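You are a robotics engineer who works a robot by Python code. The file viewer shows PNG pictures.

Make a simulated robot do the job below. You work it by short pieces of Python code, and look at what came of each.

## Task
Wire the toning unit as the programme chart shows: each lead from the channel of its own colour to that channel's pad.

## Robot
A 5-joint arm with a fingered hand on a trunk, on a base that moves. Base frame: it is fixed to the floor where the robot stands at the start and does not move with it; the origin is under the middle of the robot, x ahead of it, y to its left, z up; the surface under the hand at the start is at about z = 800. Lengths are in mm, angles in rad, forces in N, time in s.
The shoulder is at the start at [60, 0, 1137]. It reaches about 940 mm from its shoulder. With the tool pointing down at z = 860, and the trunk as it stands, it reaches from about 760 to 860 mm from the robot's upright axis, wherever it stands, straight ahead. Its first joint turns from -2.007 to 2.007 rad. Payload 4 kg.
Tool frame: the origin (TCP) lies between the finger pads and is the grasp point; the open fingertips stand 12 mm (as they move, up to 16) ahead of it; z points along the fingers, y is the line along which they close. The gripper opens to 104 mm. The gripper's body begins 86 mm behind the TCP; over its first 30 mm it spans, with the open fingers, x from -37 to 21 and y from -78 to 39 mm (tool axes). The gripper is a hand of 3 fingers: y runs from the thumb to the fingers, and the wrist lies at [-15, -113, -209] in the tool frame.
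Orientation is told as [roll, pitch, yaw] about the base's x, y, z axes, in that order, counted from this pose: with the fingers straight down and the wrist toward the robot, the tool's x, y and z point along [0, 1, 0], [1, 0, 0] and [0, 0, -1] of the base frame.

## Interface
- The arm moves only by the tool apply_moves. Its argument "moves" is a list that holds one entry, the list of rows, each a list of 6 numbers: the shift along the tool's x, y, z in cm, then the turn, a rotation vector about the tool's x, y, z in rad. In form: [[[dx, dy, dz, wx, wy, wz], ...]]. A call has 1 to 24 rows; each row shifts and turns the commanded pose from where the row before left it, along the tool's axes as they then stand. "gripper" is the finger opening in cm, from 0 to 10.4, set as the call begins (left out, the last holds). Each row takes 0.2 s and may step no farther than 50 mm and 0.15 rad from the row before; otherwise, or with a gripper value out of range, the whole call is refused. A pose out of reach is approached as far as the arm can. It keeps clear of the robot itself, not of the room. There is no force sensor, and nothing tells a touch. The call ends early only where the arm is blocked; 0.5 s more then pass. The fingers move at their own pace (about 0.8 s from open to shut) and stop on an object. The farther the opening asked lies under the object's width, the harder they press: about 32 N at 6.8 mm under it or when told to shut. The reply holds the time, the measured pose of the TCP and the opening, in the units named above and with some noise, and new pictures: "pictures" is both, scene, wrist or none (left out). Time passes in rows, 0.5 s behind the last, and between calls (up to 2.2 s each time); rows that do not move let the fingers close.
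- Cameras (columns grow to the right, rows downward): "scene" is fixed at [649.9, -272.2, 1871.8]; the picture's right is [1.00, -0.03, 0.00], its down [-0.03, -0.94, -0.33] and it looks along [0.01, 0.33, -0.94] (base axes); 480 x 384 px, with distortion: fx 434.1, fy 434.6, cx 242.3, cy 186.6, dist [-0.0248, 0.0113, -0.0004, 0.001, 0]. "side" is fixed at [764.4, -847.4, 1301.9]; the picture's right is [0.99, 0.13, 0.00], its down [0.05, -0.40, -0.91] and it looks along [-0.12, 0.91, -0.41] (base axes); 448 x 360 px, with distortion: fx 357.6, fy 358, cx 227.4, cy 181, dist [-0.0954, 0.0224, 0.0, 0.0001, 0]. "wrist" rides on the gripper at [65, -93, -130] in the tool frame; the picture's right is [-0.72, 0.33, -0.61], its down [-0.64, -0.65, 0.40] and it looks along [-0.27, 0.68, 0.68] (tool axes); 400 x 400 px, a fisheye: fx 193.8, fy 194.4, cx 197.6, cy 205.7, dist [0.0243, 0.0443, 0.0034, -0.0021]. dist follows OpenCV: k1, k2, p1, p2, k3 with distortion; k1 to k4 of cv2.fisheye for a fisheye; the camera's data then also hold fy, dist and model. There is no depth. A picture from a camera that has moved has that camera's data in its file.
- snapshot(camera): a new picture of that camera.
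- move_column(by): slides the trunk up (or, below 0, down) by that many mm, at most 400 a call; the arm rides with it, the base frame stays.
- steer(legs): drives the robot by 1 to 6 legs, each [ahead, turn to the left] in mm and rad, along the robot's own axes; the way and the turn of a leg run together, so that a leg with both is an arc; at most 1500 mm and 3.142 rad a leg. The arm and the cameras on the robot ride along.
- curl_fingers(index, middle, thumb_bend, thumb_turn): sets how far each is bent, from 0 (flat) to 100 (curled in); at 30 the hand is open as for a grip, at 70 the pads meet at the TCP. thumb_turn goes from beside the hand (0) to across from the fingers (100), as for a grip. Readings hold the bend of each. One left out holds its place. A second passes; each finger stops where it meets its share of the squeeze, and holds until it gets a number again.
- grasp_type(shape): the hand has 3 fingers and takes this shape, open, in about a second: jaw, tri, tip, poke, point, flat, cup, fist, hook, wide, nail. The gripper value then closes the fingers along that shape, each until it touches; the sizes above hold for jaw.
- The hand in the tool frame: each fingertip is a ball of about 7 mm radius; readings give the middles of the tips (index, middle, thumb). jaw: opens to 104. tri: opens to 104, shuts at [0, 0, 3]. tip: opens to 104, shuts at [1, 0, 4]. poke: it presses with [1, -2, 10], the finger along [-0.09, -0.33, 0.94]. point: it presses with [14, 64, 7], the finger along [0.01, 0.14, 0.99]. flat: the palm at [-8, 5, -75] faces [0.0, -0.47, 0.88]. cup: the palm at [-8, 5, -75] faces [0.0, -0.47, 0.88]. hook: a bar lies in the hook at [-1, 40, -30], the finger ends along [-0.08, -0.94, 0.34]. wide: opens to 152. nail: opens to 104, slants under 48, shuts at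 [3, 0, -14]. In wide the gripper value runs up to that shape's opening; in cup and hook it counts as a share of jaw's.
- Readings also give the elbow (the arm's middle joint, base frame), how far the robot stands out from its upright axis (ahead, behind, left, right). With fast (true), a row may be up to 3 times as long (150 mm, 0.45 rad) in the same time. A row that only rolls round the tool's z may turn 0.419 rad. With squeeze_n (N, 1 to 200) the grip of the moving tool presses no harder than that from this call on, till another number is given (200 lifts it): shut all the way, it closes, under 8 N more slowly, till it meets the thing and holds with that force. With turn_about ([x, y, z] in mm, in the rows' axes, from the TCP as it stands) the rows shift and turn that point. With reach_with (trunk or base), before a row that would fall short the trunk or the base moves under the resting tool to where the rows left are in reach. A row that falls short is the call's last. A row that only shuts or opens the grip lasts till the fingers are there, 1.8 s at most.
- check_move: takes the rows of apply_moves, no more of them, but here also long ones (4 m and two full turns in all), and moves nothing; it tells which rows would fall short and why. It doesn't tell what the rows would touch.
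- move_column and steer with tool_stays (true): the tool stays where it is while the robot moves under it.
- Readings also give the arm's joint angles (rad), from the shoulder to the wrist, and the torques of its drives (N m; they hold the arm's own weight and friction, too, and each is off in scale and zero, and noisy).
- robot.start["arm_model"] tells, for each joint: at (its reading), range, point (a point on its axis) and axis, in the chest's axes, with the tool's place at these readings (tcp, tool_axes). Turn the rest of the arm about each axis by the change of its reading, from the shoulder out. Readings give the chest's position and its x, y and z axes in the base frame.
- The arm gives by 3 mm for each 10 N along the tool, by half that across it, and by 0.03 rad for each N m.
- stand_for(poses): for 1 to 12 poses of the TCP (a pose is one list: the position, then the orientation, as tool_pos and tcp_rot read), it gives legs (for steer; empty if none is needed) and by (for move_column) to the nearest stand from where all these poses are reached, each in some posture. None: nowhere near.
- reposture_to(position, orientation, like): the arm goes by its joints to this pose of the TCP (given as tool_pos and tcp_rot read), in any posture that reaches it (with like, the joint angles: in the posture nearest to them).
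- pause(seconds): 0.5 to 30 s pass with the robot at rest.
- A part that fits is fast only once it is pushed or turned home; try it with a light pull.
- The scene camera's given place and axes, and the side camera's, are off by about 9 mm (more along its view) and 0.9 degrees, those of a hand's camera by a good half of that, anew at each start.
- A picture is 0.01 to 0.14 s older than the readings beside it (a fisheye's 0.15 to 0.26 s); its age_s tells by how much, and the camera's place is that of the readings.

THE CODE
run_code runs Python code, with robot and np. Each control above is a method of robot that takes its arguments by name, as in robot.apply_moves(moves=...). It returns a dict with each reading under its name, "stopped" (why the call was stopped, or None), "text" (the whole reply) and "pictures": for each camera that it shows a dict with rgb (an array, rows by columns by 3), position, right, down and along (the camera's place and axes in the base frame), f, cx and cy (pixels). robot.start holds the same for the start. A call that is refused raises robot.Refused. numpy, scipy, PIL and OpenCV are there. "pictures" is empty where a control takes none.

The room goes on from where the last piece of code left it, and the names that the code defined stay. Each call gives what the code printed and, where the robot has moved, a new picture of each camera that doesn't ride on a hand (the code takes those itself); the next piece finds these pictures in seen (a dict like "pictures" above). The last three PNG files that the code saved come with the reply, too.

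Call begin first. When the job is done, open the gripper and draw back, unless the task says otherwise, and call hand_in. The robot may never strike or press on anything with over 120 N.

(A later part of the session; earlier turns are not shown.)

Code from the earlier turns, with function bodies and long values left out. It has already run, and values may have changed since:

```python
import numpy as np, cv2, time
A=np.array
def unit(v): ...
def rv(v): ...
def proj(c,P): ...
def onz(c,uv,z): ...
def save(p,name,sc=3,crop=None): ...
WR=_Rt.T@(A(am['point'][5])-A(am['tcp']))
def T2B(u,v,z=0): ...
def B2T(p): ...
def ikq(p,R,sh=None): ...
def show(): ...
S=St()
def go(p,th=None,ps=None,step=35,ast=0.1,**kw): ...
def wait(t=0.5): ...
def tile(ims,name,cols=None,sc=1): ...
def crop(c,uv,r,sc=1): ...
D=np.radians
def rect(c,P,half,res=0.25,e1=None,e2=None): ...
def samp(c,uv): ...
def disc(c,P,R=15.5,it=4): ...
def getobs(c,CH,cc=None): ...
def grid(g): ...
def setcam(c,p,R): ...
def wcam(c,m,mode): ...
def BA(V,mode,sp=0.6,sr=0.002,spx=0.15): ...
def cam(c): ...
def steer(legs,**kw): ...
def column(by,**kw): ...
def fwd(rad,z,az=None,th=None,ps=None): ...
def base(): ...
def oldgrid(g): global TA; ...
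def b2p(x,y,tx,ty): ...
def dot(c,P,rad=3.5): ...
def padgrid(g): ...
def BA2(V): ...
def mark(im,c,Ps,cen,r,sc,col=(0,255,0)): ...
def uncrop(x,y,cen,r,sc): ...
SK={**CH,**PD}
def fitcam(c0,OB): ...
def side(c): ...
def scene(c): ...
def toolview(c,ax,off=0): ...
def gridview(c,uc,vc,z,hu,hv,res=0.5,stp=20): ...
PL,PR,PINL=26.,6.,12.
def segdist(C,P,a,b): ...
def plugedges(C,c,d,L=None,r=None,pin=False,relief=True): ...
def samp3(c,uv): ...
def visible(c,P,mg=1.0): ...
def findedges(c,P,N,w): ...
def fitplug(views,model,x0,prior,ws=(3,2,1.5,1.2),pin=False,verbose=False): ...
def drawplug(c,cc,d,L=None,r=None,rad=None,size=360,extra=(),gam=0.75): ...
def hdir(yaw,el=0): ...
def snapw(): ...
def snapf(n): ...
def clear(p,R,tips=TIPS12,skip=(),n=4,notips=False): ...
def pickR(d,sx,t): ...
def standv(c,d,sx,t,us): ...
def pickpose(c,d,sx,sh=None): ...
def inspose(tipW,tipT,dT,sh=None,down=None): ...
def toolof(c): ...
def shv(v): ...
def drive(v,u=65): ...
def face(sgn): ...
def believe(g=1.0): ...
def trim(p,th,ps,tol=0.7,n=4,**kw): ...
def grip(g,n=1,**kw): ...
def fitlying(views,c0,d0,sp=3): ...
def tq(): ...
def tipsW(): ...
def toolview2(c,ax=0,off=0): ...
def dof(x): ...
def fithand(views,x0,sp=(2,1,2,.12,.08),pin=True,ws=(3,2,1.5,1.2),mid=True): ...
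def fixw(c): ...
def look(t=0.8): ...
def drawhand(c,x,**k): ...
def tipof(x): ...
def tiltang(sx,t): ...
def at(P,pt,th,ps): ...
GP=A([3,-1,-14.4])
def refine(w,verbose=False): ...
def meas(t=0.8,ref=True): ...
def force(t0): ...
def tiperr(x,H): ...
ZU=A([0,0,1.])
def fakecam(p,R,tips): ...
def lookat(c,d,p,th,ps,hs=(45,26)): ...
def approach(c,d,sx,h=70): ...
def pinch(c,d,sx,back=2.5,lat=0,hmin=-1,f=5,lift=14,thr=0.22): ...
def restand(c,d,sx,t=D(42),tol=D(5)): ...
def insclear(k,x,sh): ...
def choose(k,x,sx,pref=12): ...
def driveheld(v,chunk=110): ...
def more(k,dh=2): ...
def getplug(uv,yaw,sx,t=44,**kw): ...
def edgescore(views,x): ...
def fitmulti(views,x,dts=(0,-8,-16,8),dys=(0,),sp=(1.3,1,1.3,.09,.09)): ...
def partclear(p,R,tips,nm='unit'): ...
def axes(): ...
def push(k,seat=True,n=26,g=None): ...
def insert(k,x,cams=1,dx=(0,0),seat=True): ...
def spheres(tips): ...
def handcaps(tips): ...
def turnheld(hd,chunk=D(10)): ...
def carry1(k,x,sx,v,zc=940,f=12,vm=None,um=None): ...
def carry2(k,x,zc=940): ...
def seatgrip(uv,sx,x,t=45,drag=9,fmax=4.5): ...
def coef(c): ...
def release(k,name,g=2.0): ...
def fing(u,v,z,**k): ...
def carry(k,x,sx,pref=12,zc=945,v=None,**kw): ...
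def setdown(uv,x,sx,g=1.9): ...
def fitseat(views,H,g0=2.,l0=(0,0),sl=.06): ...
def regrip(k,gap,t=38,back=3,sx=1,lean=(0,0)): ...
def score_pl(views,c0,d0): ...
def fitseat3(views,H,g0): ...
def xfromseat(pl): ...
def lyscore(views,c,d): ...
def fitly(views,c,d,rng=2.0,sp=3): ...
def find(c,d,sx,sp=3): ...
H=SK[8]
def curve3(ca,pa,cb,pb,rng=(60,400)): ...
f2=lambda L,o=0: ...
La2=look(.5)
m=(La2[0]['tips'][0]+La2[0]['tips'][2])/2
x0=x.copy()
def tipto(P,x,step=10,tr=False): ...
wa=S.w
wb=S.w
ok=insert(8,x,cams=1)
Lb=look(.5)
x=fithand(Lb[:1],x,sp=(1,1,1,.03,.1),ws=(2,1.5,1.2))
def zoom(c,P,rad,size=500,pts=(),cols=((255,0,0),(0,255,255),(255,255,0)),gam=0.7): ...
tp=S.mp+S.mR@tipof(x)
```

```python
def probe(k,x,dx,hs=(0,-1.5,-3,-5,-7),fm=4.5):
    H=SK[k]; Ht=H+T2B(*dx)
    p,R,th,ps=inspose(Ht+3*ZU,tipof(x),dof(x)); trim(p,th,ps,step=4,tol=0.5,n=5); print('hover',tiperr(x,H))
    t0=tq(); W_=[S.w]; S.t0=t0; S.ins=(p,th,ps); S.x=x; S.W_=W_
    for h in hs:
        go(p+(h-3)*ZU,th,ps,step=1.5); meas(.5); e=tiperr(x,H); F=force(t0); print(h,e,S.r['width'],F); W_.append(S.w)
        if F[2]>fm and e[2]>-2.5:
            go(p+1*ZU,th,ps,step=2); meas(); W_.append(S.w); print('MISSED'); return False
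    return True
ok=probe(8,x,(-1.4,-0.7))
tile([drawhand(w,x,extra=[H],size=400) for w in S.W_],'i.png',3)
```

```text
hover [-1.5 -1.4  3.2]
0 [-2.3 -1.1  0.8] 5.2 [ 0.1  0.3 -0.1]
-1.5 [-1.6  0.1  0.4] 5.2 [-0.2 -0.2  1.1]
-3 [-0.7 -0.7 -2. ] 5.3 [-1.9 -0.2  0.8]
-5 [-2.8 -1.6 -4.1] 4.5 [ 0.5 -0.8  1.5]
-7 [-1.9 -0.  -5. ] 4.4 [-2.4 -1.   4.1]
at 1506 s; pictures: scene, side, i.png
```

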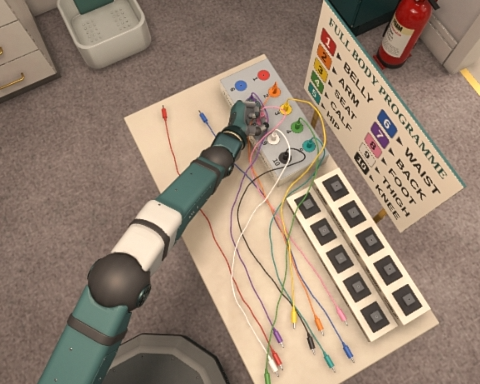

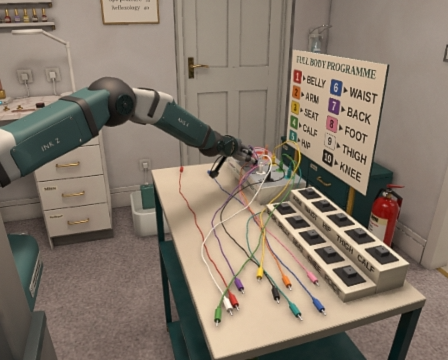

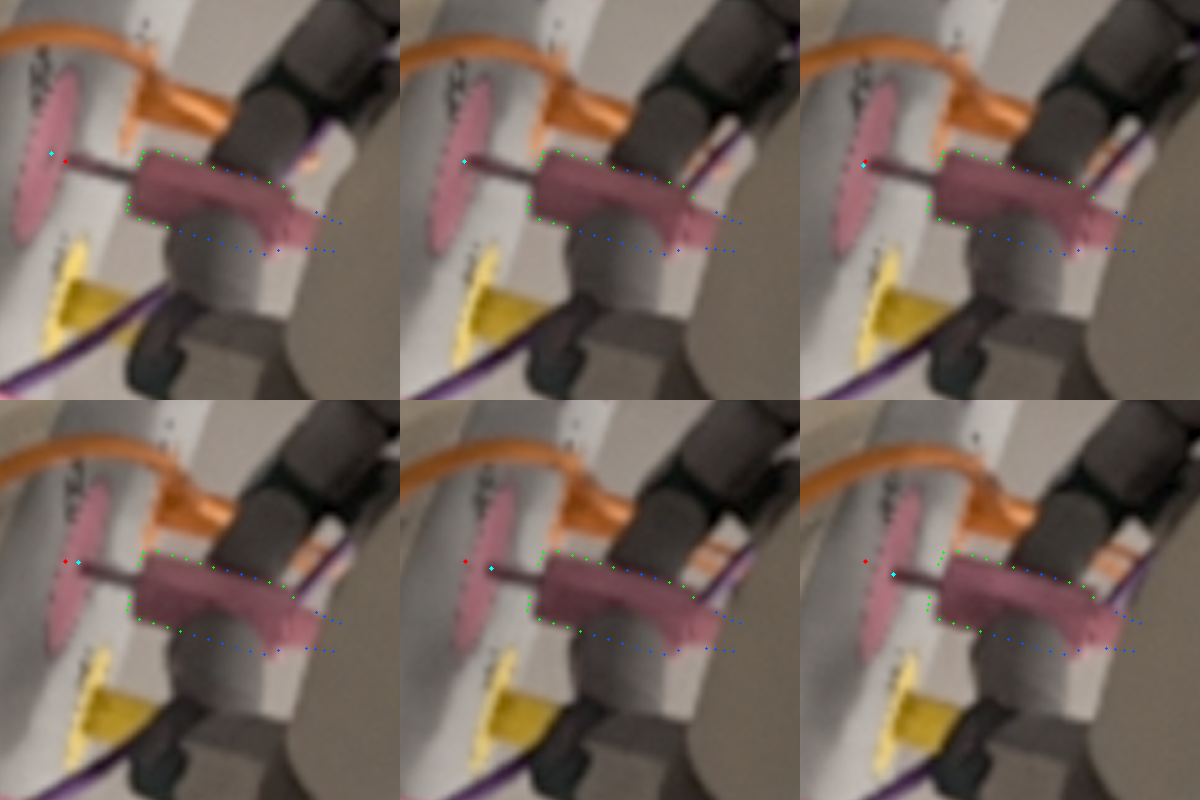

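```python
La=look(.5); print(S.r['width'],S.r['fingertips'],force(S.t0),tiperr(x,H))
xs,pl=fitseat(La[:1],H,9)
x2=fithand(La[:1],x,sp=(2,2,2,.15,.15)); print(tiperr(x2,H))
tile([zoom(c_,H+16*ZU,r_,500) for c_,r_ in zip(La,(36,16,16))]+[drawplug(c,*pl,extra=[H],size=500,rad=None if i==0 else 16) for i,c in enumerate(La)],'h.png',3)
print(tipsW(), B2T(H))
```

```text
4.4 [[4.5, 8.7, -14.6], [-8.0, -2.2, -58.7], [1.3, -11.9, -15.4]] [-2.8 -0.9  4.4] [-1.9 -0.  -5.1]
  gap 8.9 (sd 0.3) lean [-1.3  1.6] [15] 0.78
hand c [  5.1  -2.2 -13.1] tilt,yaw [30.2 -8.6] tip [27.3 -6.1 -0.2] along -2.9 off 0.6 sd [0.42 0.59 0.84] [4.4 3.1] [24] 0.75
[-2.4 -1.5 -3.9]
[[759.256 -55.385 884.53 ]
 [757.445 -76.145 885.522]] [760.959 -65.784 860.08 ]
at 1506 s; pictures: scene, side, h.png
```

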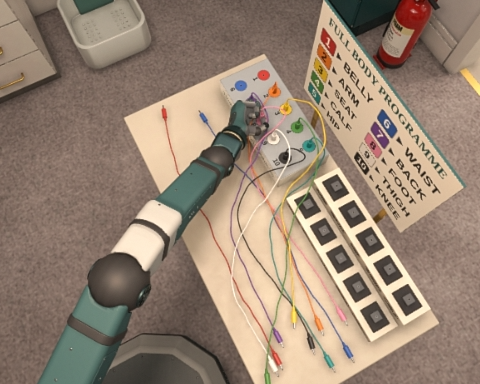

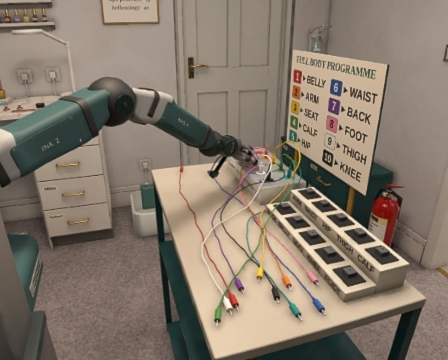

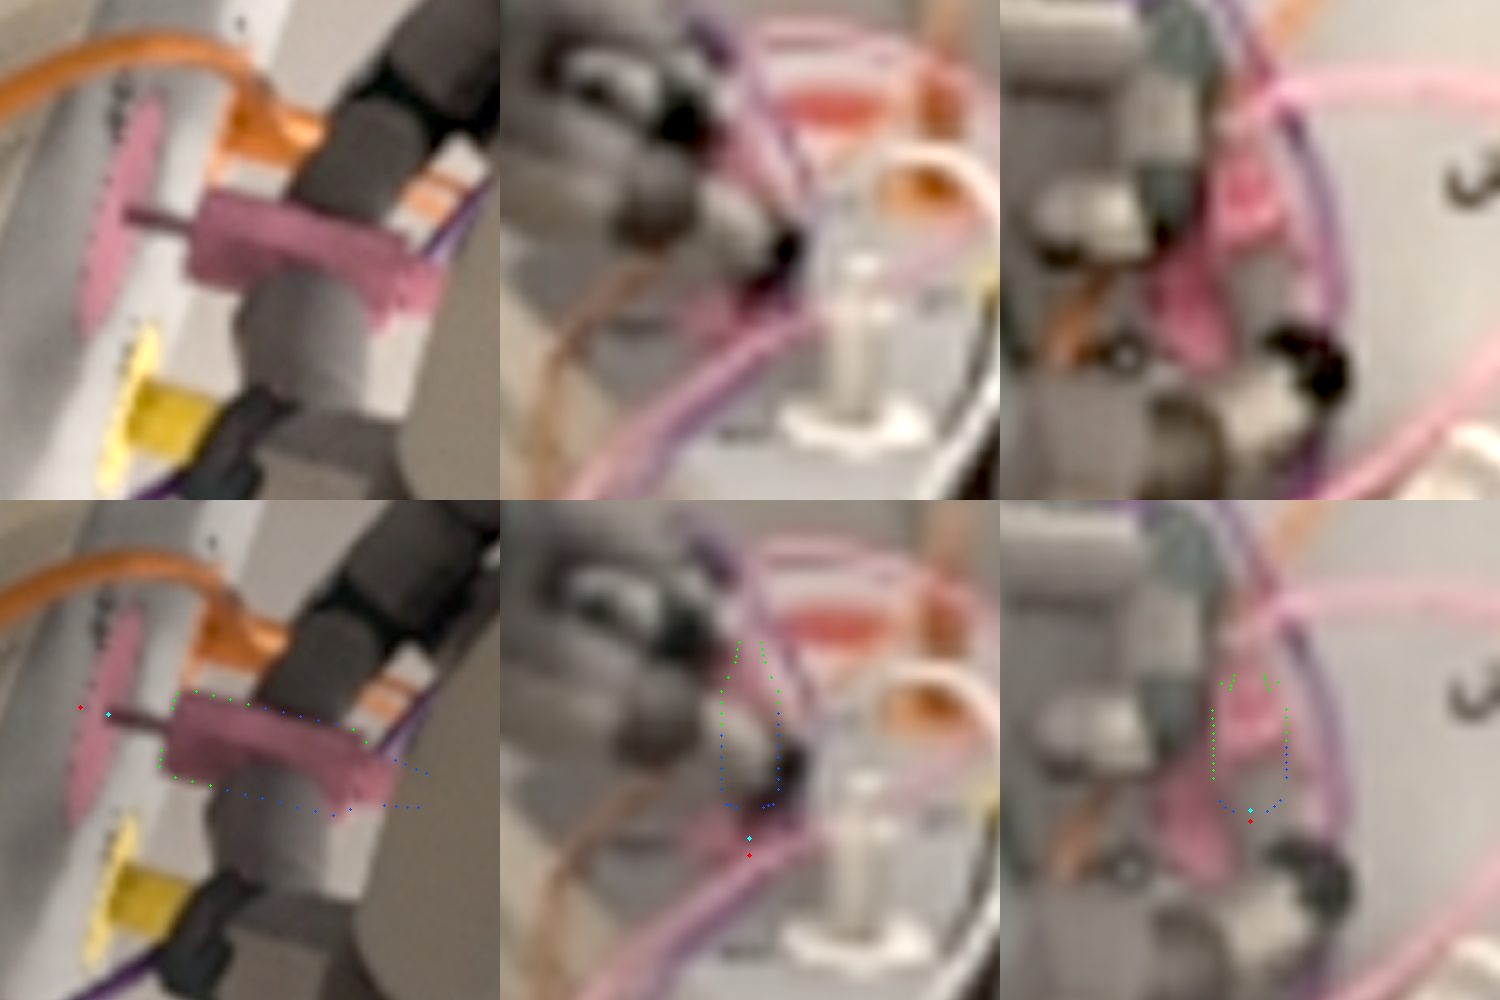

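```python
p,th,ps=S.ins; g=8.9
for i in range(3):
    mid=tipsW().mean(0)-B2T(H)
    cor=np.clip(-0.5*T2B(mid[0]+1.0,mid[1]),-0.9,0.9)
    go(S.cp-1.6*ZU+cor,th,ps,step=1.5); meas(.5); F=force(S.t0)
    print(tiperr(x,H),(tipsW().mean(0)-B2T(H)).round(1),S.r['width'],F,end=' '); xs,pl=fitseat([S.w],H,g-1); g=xs[0]
    if g<6.5 or F[2]>8: break
tile([drawplug(S.w,*pl,extra=[H],size=500)],'h.png')
```

```text
[-0.5 -0.5 -7.3] [-1.2 -0.3 22.7] 4.7 [-3.  -1.8  3.1]   gap 6.6 (sd 0.3) lean [ 0.  -1.1] [16] 0.84
[-2.1 -1.7 -7.6] [-2.8 -1.6 22.4] 5.0 [-3.5 -1.9  5.6]   gap 5.9 (sd 0.3) lean [ 0.2 -1.6] [15] 0.75
at 1508 s; pictures: scene, side, h.png
```

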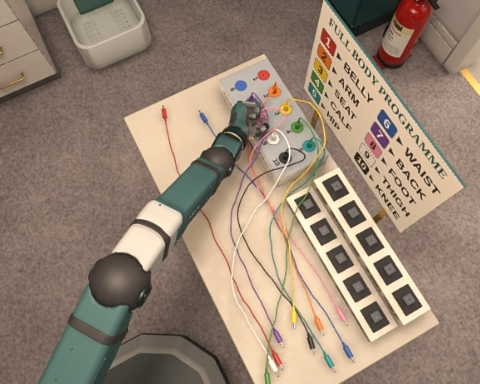

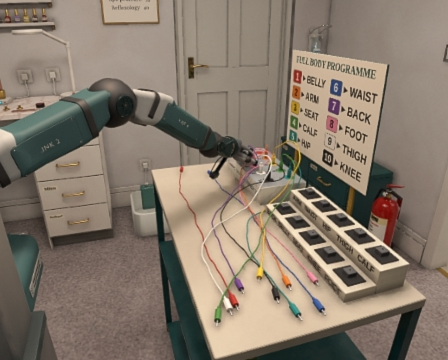

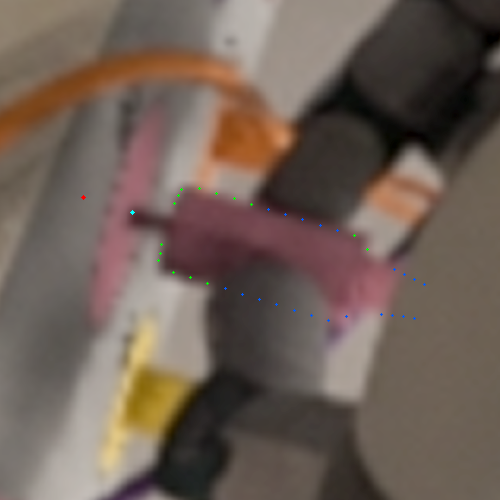

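```python
go(S.cp+2.5*ZU,th,ps,step=2.5); grip(1.9,4,squeeze_n=5); La=look(.6); believe(.8)
xs,pl=fitseat(La[:1],H,5.9)
print(fitseat3(La,H,xs[0])[0])
r_=regrip(8,xs[0],t=32,back=3,sx=1,lean=(0,0)); print(r_)
print(S.r['width'],(tipsW()-B2T(H)).round(1))
La=look(.5); xs,pl=fitseat(La[:1],H,xs[0])
tile([drawplug(c,*pl,extra=[H],size=500,rad=None if i==0 else 16) for i,c in enumerate(La)],'h.png',3)
```

```text
gap 6.2 (sd 0.3) lean [-1.8 -1.5] [21] 0.73
  gap 6.0 (sd 0.1) lean [-0.1 -0.5] [21, 6, 15] 0.75
[ 6.039  0.002 -0.008]
[ 0.544 -0.274  0.345]
6.3 [[2.7, 9.3, -14.0], [-9.3, -3.2, -58.9], [2.4, -13.3, -17.2]] [1.1 0.2 0.2]
hand c [  6.2  -2.6 -13.3] tilt,yaw [25.6 -4.6] tip [29.6 -4.7 -2.1] along -4.3 off 0.6 sd [0.3  0.34 0.43] [2.3 1.8] [26, 10, 15] 0.64 score 2586
  gap 7.4 (sd 0.2) lean [-3.5 -4.7] [19, 5, 16] 0.68
[-3.2 -2.5 -6.4]
[  6.184  -2.629 -13.257   0.447  -0.081]
6.3 [[  2.5  10.9  22.7]
 [ -2.5 -11.3  24.7]]
  gap 6.6 (sd 0.3) lean [ 1.6 -1.8] [21] 0.72
at 1520 s; pictures: scene, side, g.png, h.png
```

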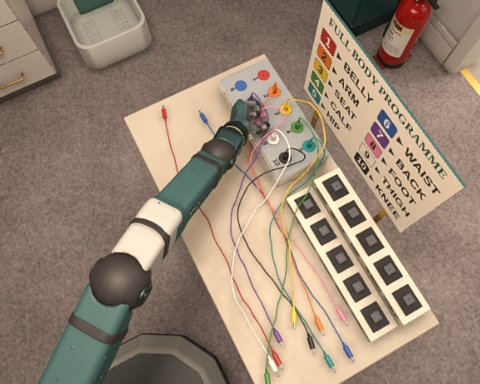

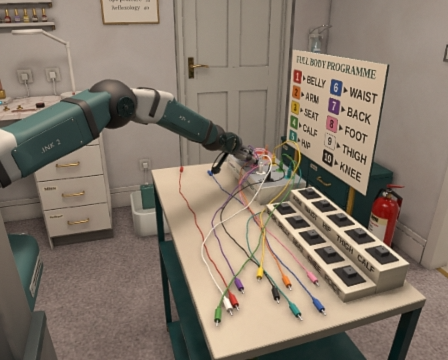

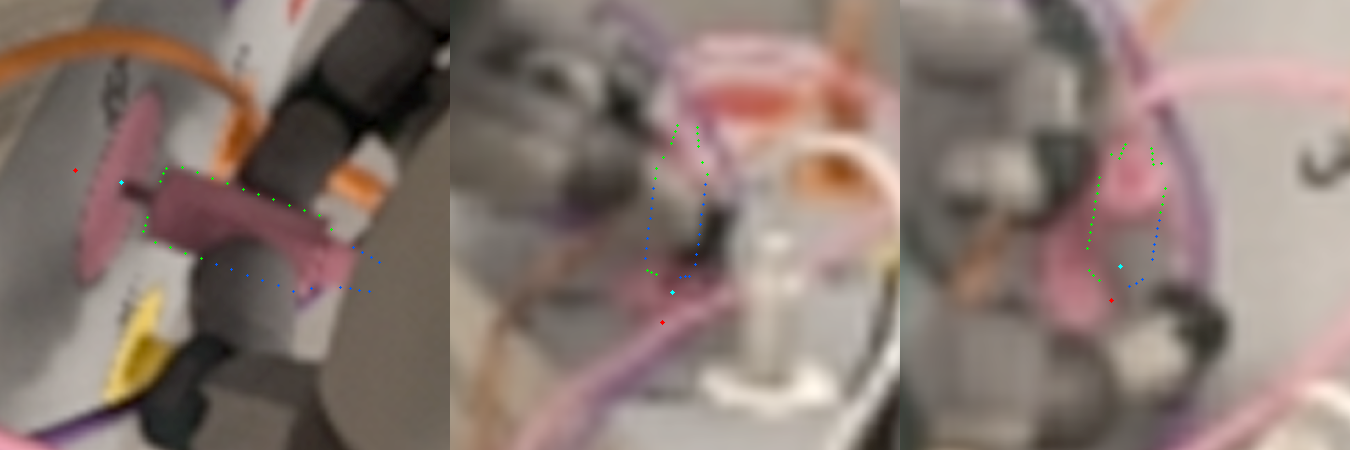

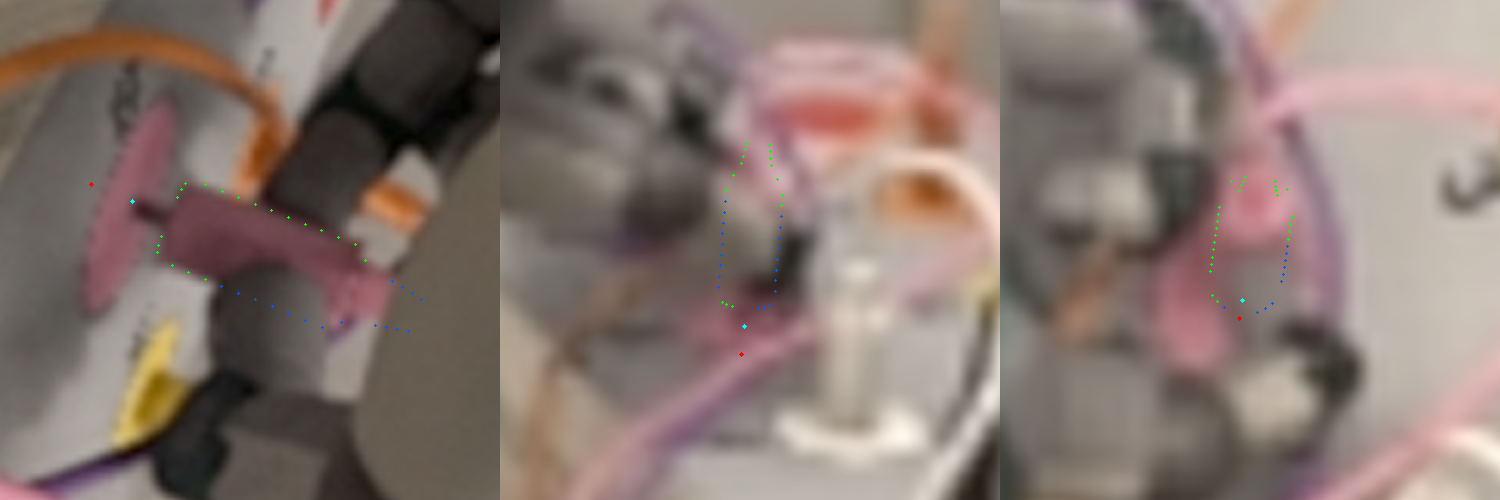

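```python
S.x=xfromseat((H+(6.3+PL/2)*ZU,-ZU)); print(S.x,tiperr(S.x,H))
grip(0,1,squeeze_n=20); ok=push(8,g=6.3); print(ok)
tile([drawplug(c,*S.pl,extra=[H],size=500,rad=None if i==0 else 16) for i,c in enumerate(S.La)],'h.png',3)
```

```text
[  6.275  -1.838 -13.259   0.56   -0.   ] [ 0.   0.  -6.7]
[-0.8  0.  -7.2] 5.8 [-0.5  0.2  5.2]   gap 7.0 (sd 0.2) lean [-2.9 -2.5] [19, 8, 22] 0.66
[ 0.   0.4 -7.6] 5.5 [-2.   0.3  7.1]   gap 6.5 (sd 0.2) lean [4.  1.8] [18, 8, 18] 0.83
[ 0.4 -0.1 -8.6] 5.4 [-2.6  1.2  9. ]   gap 6.8 (sd 0.2) lean [-2.9 -5.6] [17, 9, 18] 0.85
[-0.3  0.6 -9.2] 5.4 [-3.6 -0.9 10.8]   gap 6.2 (sd 0.2) lean [-3.4 -2.7] [18, 10, 22] 0.63
[-0.1  0.6 -9.3] 5.5 [-5.  -0.5 12.4]   gap 6.4 (sd 0.2) lean [-3.2 -2.8] [18, 8, 22] 0.61
[-0.3  0.4 -9.6] 5.5 [-5.8 -0.3 14. ]   gap 5.8 (sd 0.2) lean [1.5 1. ] [18, 9, 17] 0.85
[ -0.9   0.6 -10.6] 5.8 [-7.6 -0.5 16.2]   gap 5.3 (sd 0.2) lean [-2.1 -0.6] [19, 8, 22] 0.66
eased [ 0.2 -0.3 -9.8] [-3.   2.   5.8]
[ -0.3   0.2 -10.1] 6.2 [-5.1  2.2  9.2]   gap 4.6 (sd 0.3) lean [1.3 0.5] [20, 8, 22] 0.83
[ -0.1   0.2 -10.3] 6.2 [-5.   2.4 10.5]   gap 4.4 (sd 0.2) lean [ 0.1 -0.1] [19, 8, 20] 0.82
[ 0.1 -0.1 -9.5] 6.3 [-6.6  1.5 13.9]   gap 4.2 (sd 0.3) lean [4.2 1.6] [17, 6, 19] 0.87
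[-0.2  0.1 -9.8] 6.3 [-6.2  0.2 15.1]   gap 5.5 (sd 0.3) lean [-1.9 -1.3] [17, 7, 16] 0.82
eased [-0.   0.3 -9.9] [-4.7  1.6  4.5]
[  0.2   0.4 -10.2] 6.0 [-5.7  1.4  7.2]   gap 4.2 (sd 0.3) lean [4.1 2.6] [15, 8, 15] 0.79
[ 0.8 -0.6 -9.7] 6.0 [-4.6  2.2  8.6]   gap 5.1 (sd 0.3) lean [ 0.3 -4.6] [18, 8, 16] 0.83
[  0.8  -0.8 -10.8] 5.8 [-4.9  0.8 12.1]   gap 3.6 (sd 0.3) lean [ 3.3 -1.3] [14, 7, 19] 0.95
[  0.6  -0.6 -11.2] 5.8 [-6.  -0.1 14.2]   gap 3.5 (sd 0.3) lean [ 2.5 -1. ] [12, 9, 17] 0.92
[ -1.    0.2 -13.4] 5.5 [-4.9 -1.5 12. ]   gap 1.7 (sd 0.2) lean [-0.8  0.9] [17, 9, 19] 0.71
[ -0.5   0.4 -14.2] 5.5 [-8.8 -3.3 15.4]   gap 1.3 (sd 0.2) lean [-1.7 -0.6] [16, 9, 21] 0.69
eased [ -0.3   0.6 -12.9] [-3.2 -0.6  1.8]
[  0.1   0.  -13. ] 5.4 [-3.8  2.2  5.6]   gap 1.8 (sd 0.2) lean [-3.4 -4.2] [19, 7, 16] 0.87
[ -0.1   0.2 -13.9] 5.6 [-3.4  1.1  8.8]   gap 0.9 (sd 0.2) lean [-2.  -1.7] [19, 9, 15] 0.77
[  0.5   0.3 -14. ] 5.6 [-3.7  0.6 10. ]   gap 1.5 (sd 0.2) lean [-3.5 -4.6] [19, 9, 18] 0.77
[  0.2  -0.  -14. ] 5.8 [-4.8  0.3 11.9]   gap 1.5 (sd 0.2) lean [-3.3 -4.7] [19, 9, 23] 0.79
[  0.1   0.4 -14.7] 5.9 [-8.3 -1.6 15.4]   gap 1.1 (sd 0.2) lean [-1.9 -2. ] [19, 8, 21] 0.7
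STUCK
False
at 1551 s; pictures: scene, side, h.png
```

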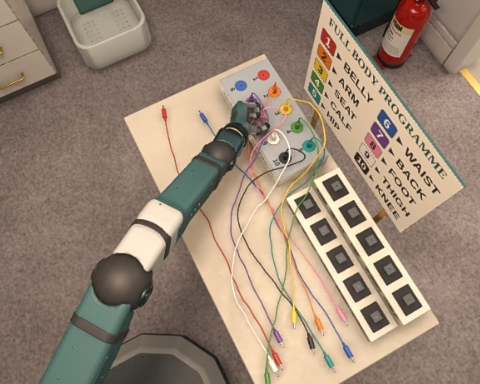

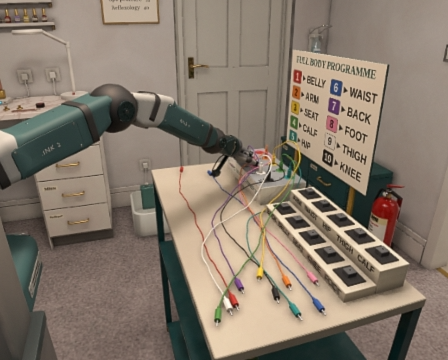

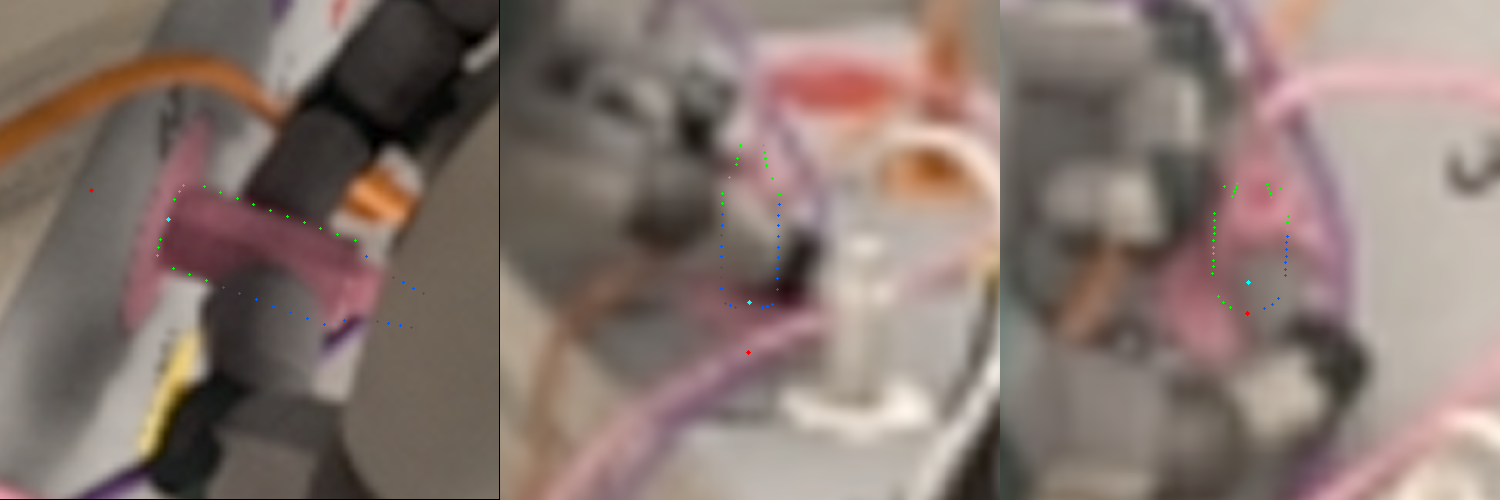

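```python
p,th,ps=S.ins; eo=unit([*(S.p+S.R@WR-S.sh)[:2],0])
meas(.5); print(tiperr(S.x,H),force(S.t0)); fitseat([S.w],H,0.8)
for dz,do in ((0,-1.2),(1.0,-0.8),(1.0,-0.3),(1.0,0)):
    go(S.cp-dz*ZU+do*eo,th,ps,step=1.5); meas(.5); F=force(S.t0); print(tiperr(S.x,H),S.r['width'],F,end=' '); xs,pl=fitseat([S.w],H,0.6)
    if F[2]>19: break
tile([drawplug(S.w,*pl,extra=[H],size=500),zoom(S.w,H+3*ZU,20)],'h.png')
```

```text
[  0.1   0.5 -14.7] [-8.8 -1.9 15.4]
  gap 0.9 (sd 0.3) lean [-0.7 -0.2] [17] 0.82
[ -0.4   0.3 -14.8] 5.8 [-4.4  0.4 15.2]   gap 0.8 (sd 0.3) lean [-1.2 -0.1] [16] 0.81
[ -0.4   0.3 -14.8] 5.8 [-4.9  0.7 15.4]   gap 0.8 (sd 0.3) lean [-1. -0.] [17] 0.89
[ -0.7  -0.8 -14.8] 5.8 [-3.8  1.1 16.5]   gap 0.6 (sd 0.3) lean [ 0.4 -1.4] [12] 0.74
[ -0.9  -0.5 -15.2] 5.8 [-4.5  0.9 18. ]   gap 0.4 (sd 0.3) lean [ 0.1 -0.6] [12] 0.62
at 1555 s; pictures: scene, side, h.png
```

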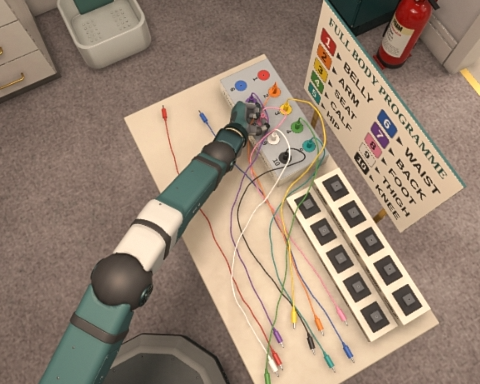

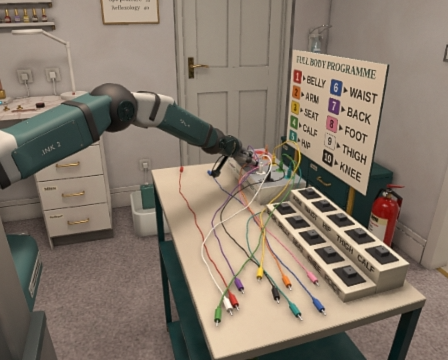

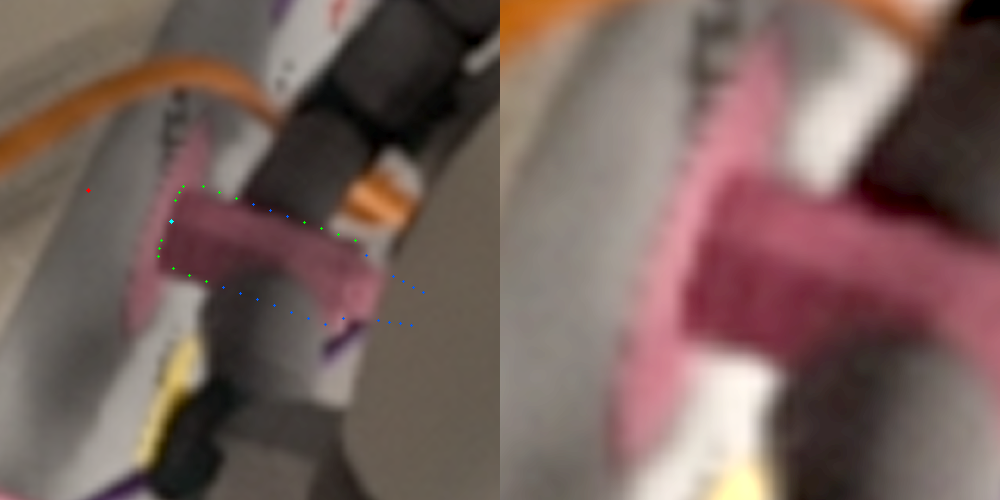

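```python
xs=release(8,'pink',1.9)
```

```text
eased [-0.5  2.5  5.3]
open 19.9 [-1.9  2.2  1.4]
way out (4.7, 26)
  gap -0.3 (sd 0.3) lean [3.6 0.9] [34, 35] 1.11
at 1565 s; pictures: scene, side, r.png
```

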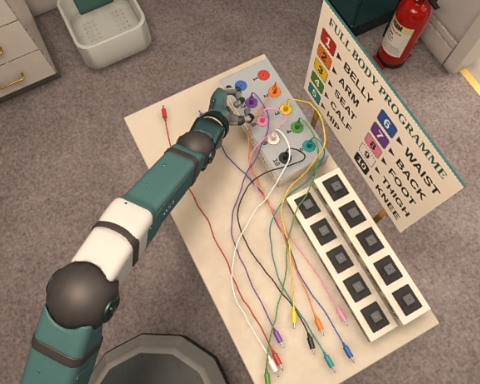

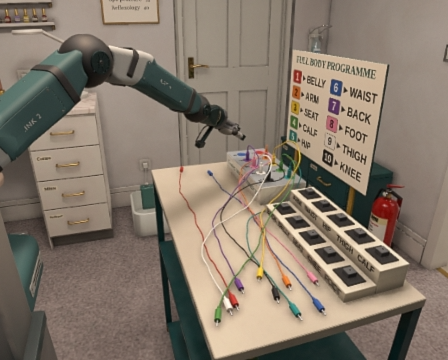

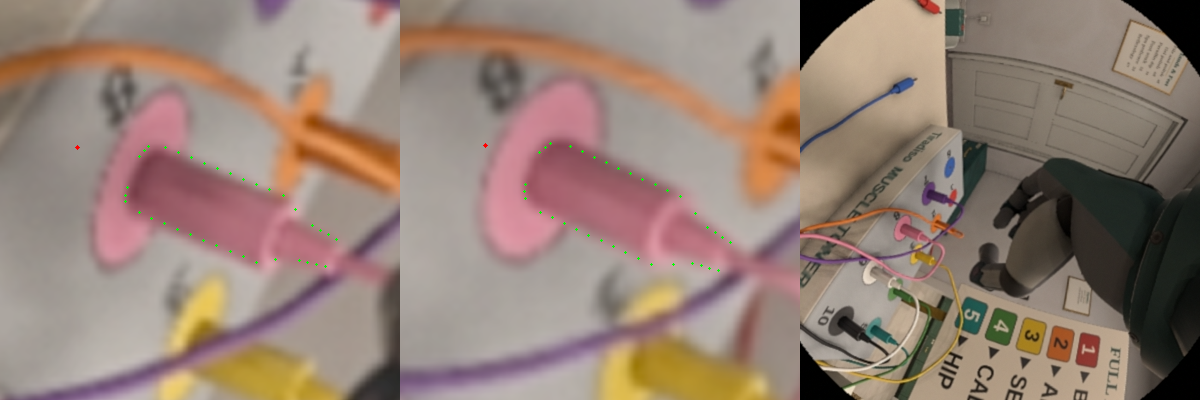

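```python
def turnround(sg):
    go(A([*S.cp[:2],max(S.cp[2],990)]),step=25)
    fwd(480,1030,-sg*D(45),D(35),0)
    b=base(); steer([[0,-b[2]]])
    fwd(480,1030,-sg*D(45),D(35),0)
    face(sg)
print({k:v for k,v in S.r.items() if 'stand' in k or 'out' in k})
turnround(-1); show(); print(base())
sc=snapf('scene'); save(gridview(sc,620,-480,806,200,260,0.5,20),'c.png',1)
```

```text
{'stands out': [600.0, 286.0, 326.0, 662.0]}
t 1583.1 T [  392.6 -1009.3  1030.9] th,ps [34.9 -0.3] w 19.8 q [-0.731  0.047  2.065  0.419  0.   ] chz 1056.5 stop None
[  63.189 -597.309   -1.578]
at 1583 s; pictures: scene, side, c.png
```

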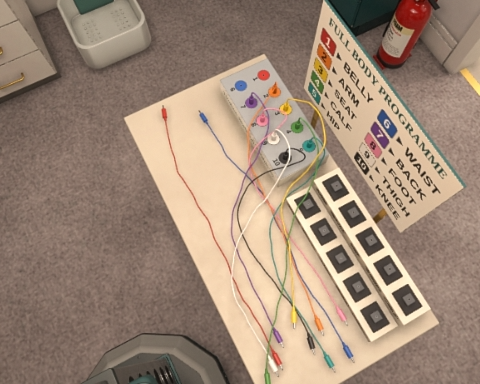

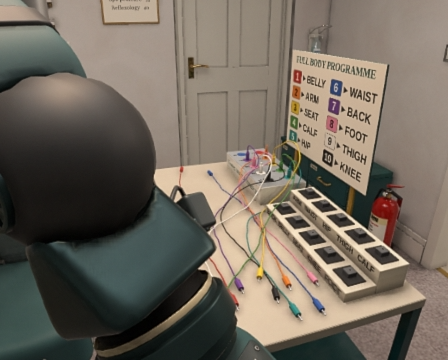

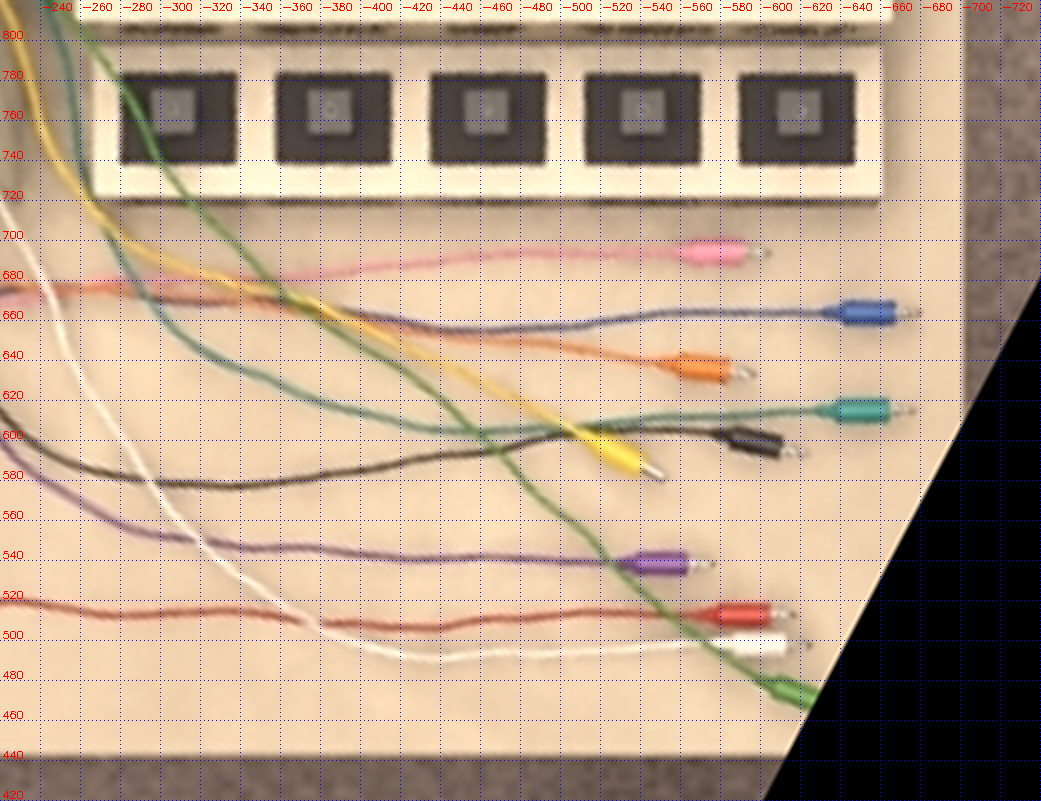

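```python
fwd(480,1030,D(-10),D(35),0)
sd=snapf('side')
c,d=T2B(473,-620,805.8),hdir(D(-112)); c,d=fitlying([sd],c,d,5); c,d=fitly([sd],c,d)
save(drawplug(sd,c,d,size=500,rad=40),'f.png',1)
for t in (0,5,10,15,20,30,40):
    v=standv(c,d,-1,D(t),63); R=pickR(d,-1,D(t)); p=c-R@GP; sh=T2B(63,v,1056.5); q,Dd=ikq(p,R,sh); print(t,round(v),q,round(Dd),clear(p,R,A(S.r['fingertips']),n=2))
print(B2T(onz(sc,[(25,78),(52,68),(95,68),(60,25)],0)))
```

```text
lying [ 471.9 -618.4  805.8] -109.9 [0.18 0.44 0.3  0.01] [36] 0.39
lying [ 471.9 -618.4  805.8] -109.9 [0.18 0.44 0.3  0.01] [36] 0.37 score 1904
0 -490 [-1.231  0.501  2.402 -0.407  0.   ] 321 [(-1.2, 'table', 0), (188.6, 'tier1', 2)]
5 -431 [-1.116  0.526  2.33  -0.366 -0.144] 343 [(-1.2, 'table', 0), (187.9, 'tier1', 2)]
10 -366 [-1.005  0.568  2.234 -0.326 -0.285] 371 [(-1.3, 'table', 0), (187.2, 'tier1', 2)]
15 -296 [-0.9    0.626  2.11  -0.284 -0.419] 408 [(-1.3, 'table', 0), (186.6, 'tier1', 2)]
20 -222 [-0.805  0.704  1.951 -0.236 -0.544] 451 [(-1.3, 'table', 0), (186.0, 'tier1', 2)]
30 -57 [-0.646  0.936  1.494 -0.095 -0.765] 560 [(-1.4, 'table', 0), (184.8, 'tier1', 2)]
40 123 [-0.525  1.489  0.415  0.325 -0.949] 695 [(-1.4, 'table', 0), (183.8, 'tier1', 2)]
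[[  63.297 1114.552    0.   ]
 [ 206.001 1104.91     0.   ]
 [ 402.048  997.729   -0.   ]
 [ 334.205 1344.033    0.   ]]
at 1586 s; pictures: scene, side, f.png
```

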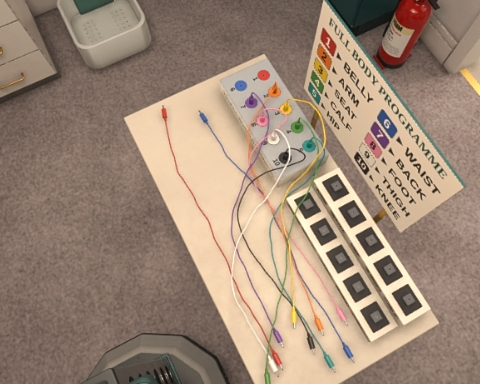

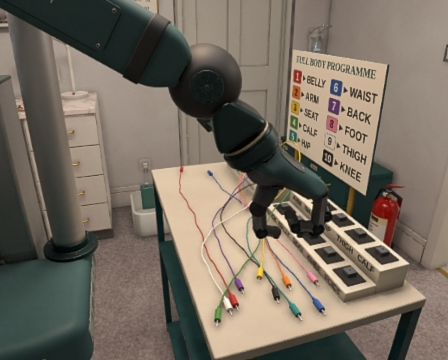

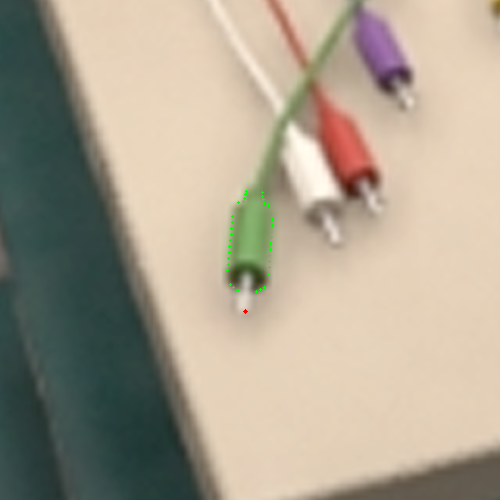

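```python
LY={}
guess={'pink':(694,-577,-90),'blue':(664,-653,-90),'orange':(637,-571,-97),'teal':(615,-650,-90),'black':(599,-596,-100),'yellow':(593,-528,-120),'purple':(538,-550,-90),'red':(513,-591,-90),'white':(498,-599,-90),'green':(472,-618,-110)}
def surveyfit(names=None,views=None):
    ims=[]
    for n in names or guess:
        u,v,y=guess[n]; print(n,end=' ')
        LY[n]=fitly(views,T2B(u,v,805.8),hdir(D(y))); t=B2T(LY[n][0]); dd=B2T(LY[n][1]); guess[n]=(t[0],t[1],np.degrees(np.arctan2(dd[1],dd[0])))
def near(p,R,tips,skip=(),n=3):
    Pp,Rr,I=spheres(tips); Q=p+Pp@R.T; out=[]
    for nm,(c,d) in LY.items():
        if nm in skip: continue
        m=[]
        for a,b,r in ((c-13*d,c+13*d,6),(c+13*d,c+26*d,2),(c-23*d,c-13*d,3.5)):
            s=np.clip((Q-a)@(b-a)/((b-a)@(b-a)),0,1); m.append(np.linalg.norm(Q-a-s[:,None]*(b-a),axis=1)-Rr-r)
        m=np.min(m,0); out.append((round(float(m.min()),1),nm,int(I[m.argmin()])))
    return sorted(out)[:n]
drive(-340); sd=snapf('side'); sc=snapf('scene'); show(); print(base())
surveyfit(views=[sd,sc])
c,d=LY['green']
for back in (3,0,-3,-6):
    pg=c-back*d; pg[2]=807; p,R,t=pickpose(pg,d,-1); print(back,np.degrees(t),near(p,R,A(S.r['fingertips']),skip=('green',)))
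```

```text
t 1588.5 T [ 538.5 -419.5 1030.7] th,ps [35.4  0.5] w 19.8 q [-1.377  0.038  2.075  0.412  0.007] chz 1056.1 stop None
[  66.648 -274.272   -1.587]
pink lying [ 692.7 -578.7  806.1] -90.2 [0.17 0.3  0.24 0.02] [33, 36] 0.68 score 3255
blue lying [ 663.4 -654.3  805.3] -90.5 [0.15 0.22 0.23 0.01] [36, 36] 0.46 score 3680
orange lying [ 635.9 -571.1  805.6] -97.4 [0.16 0.25 0.24 0.01] [36, 36] 0.65 score 3682
teal lying [ 614.5 -651.1  805.3] -89.8 [0.14 0.21 0.22 0.01] [36, 36] 0.57 score 3784
black lying [ 598.6 -597.6  805.5] -102.1 [0.14 0.23 0.25 0.01] [35, 36] 0.54 score 3774
yellow lying [ 592.9 -529.3  805.7] -119.3 [0.18 0.25 0.25 0.01] [36, 34] 0.59 score 3848
purple lying [ 538.  -550.3  805.6] -90.5 [0.14 0.25 0.24 0.01] [35, 36] 0.61 score 3793
red lying [ 511.8 -591.3  805.8] -91.7 [0.15 0.24 0.24 0.01] [36, 36] 0.85 score 3619
white lying [ 498.1 -599.1  805.6] -91.5 [0.12 0.23 0.25 0.01] [35, 35] 0.59 score 3567
green lying [ 472.1 -618.6  805.9] -112.2 [0.18 0.39 0.28 0.01] [36, 22] 0.66 score 2873
3 10.467758947127226 [(-6.4, 'white', 0), (2.5, 'red', 1), (49.2, 'purple', 2)]
0 10.720893871146506 [(-5.1, 'white', 0), (5.4, 'red', 1), (51.9, 'purple', 2)]
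-3 10.974210311041318 [(-2.5, 'white', 0), (8.3, 'red', 1), (54.6, 'purple', 2)]
-6 11.227713620292489 [(0.3, 'white', 0), (11.2, 'red', 1), (57.3, 'purple', 2)]
at 1589 s; pictures: scene, side
```

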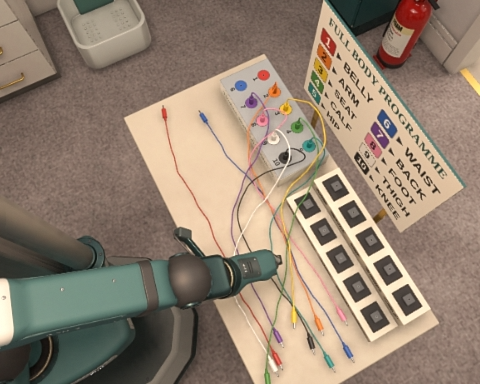

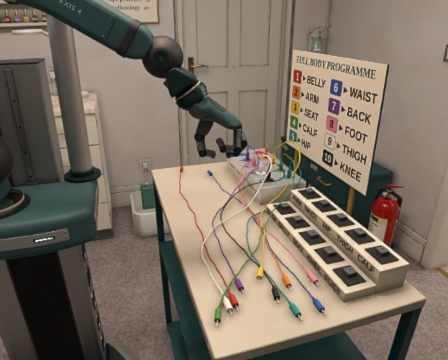

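```python
grip(1.8,2,squeeze_n=5)
c1,d1=find(*LY['green'],-1)
x=pinch(c1,d1,-1,back=-7,lat=0,lift=16)
```

```text
lying [ 471.4 -619.3  806. ] -111.3 [0.13 0.27 0.29 0.01] [36, 36] 0.72 score 2611
tilt 12.1 clear [(191.3, 'tier1', 2), (218.6, 'FOOT', 2)]
touch -1.0 [1.2 0.2 1. ] [807.9 809.3] [ 0.3 -2.5  5.5]
shut 9.1 [[3.6, 11.4, -14.1], [-8.2, -3.6, -56.7], [3.1, -12.9, -16.3]] [808.3 810.5]
lifted 8.3 [[3.6, 11.4, -14.1], [-8.1, -3.2, -54.1], [3.1, -13.1, -14.3]]
hand c [  8.8  -1.1 -14.4] tilt,yaw [163.    1.6] tip [-16.1  -0.3  -6.8] along 5.3 off 1.4 sd [0.42 0.48 0.64] [2.8 2.6] [30] 0.47 score 931
at 1610 s; pictures: scene, side, f.png, p.png
```

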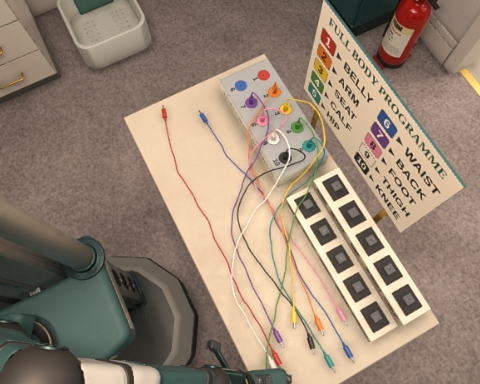

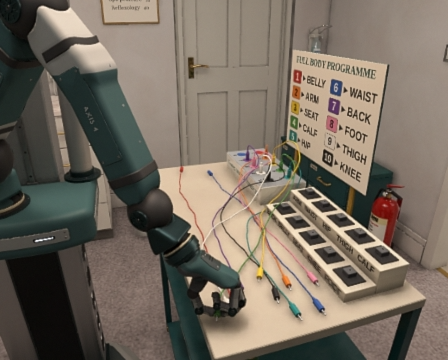

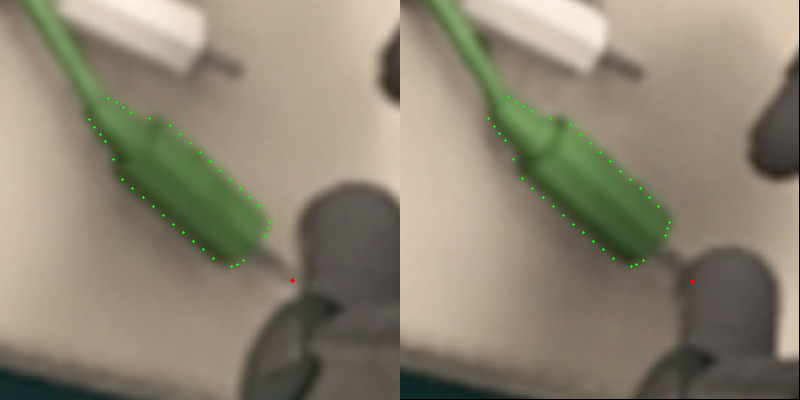

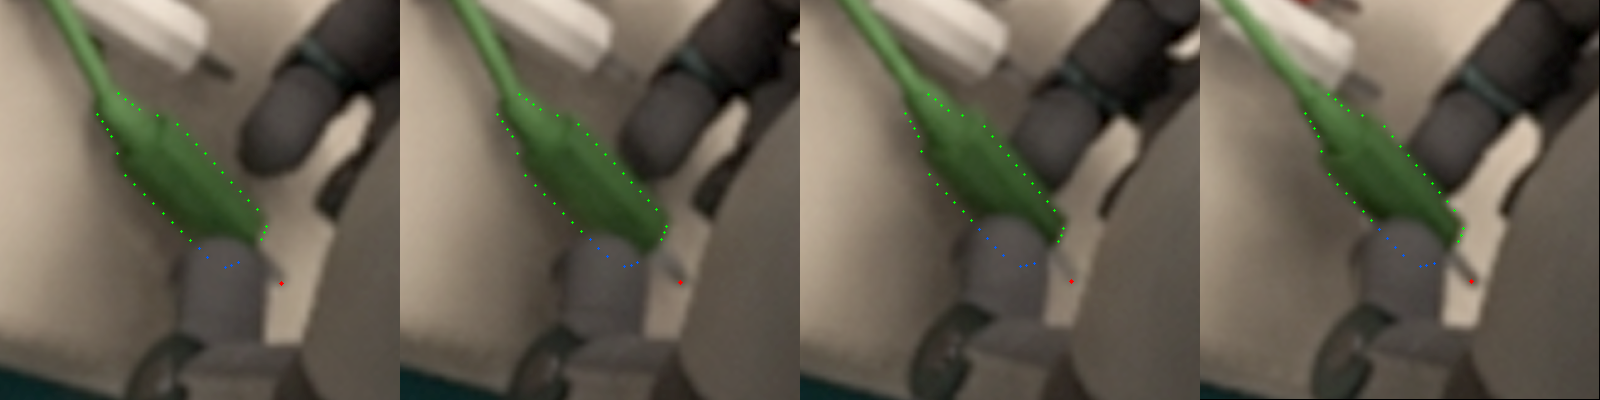

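```python
del LY['green']
grip(0,1,squeeze_n=10)
c=B2T(S.cp); go(T2B(c[0]+10,c[1]+25,880),step=12); go(T2B(520,-480,970),step=20)
th,ps=tiltang(-1,D(15)); go(T2B(540,-300,970),th,ps,step=20)
driveheld(-150); go(T2B(550,-150,950),th,ps,step=20); driveheld(-10)
go(T2B(555,-100,900),th,ps,step=15); La=look(); show(); print(S.r['width'])
x=fitmulti(La[:1],x,dts=(0,-8,8,-16))
save(gridview(La[2],660,-270,806,240,440,0.8,50),'c.png',1); save(drawhand(La[0],x,size=400),'h.png',1)
```

```text
t 1633.4 T [ 555.5 -100.2  899.2] th,ps [ 39.2 -23.8] w 7.5 q [-1.403  0.295  2.22  -0.059 -0.417] chz 1057.7 stop None
7.5
hand c [  9.1  -1.8 -14.8] tilt,yaw [167.6   4.1] tip [-16.2   0.   -9.3] along 5.9 off 0.3 sd [0.36 0.46 0.63] [2.6 2.2] [28] 0.5 score 1243
at 1633 s; pictures: scene, side, c.png, h.png
```

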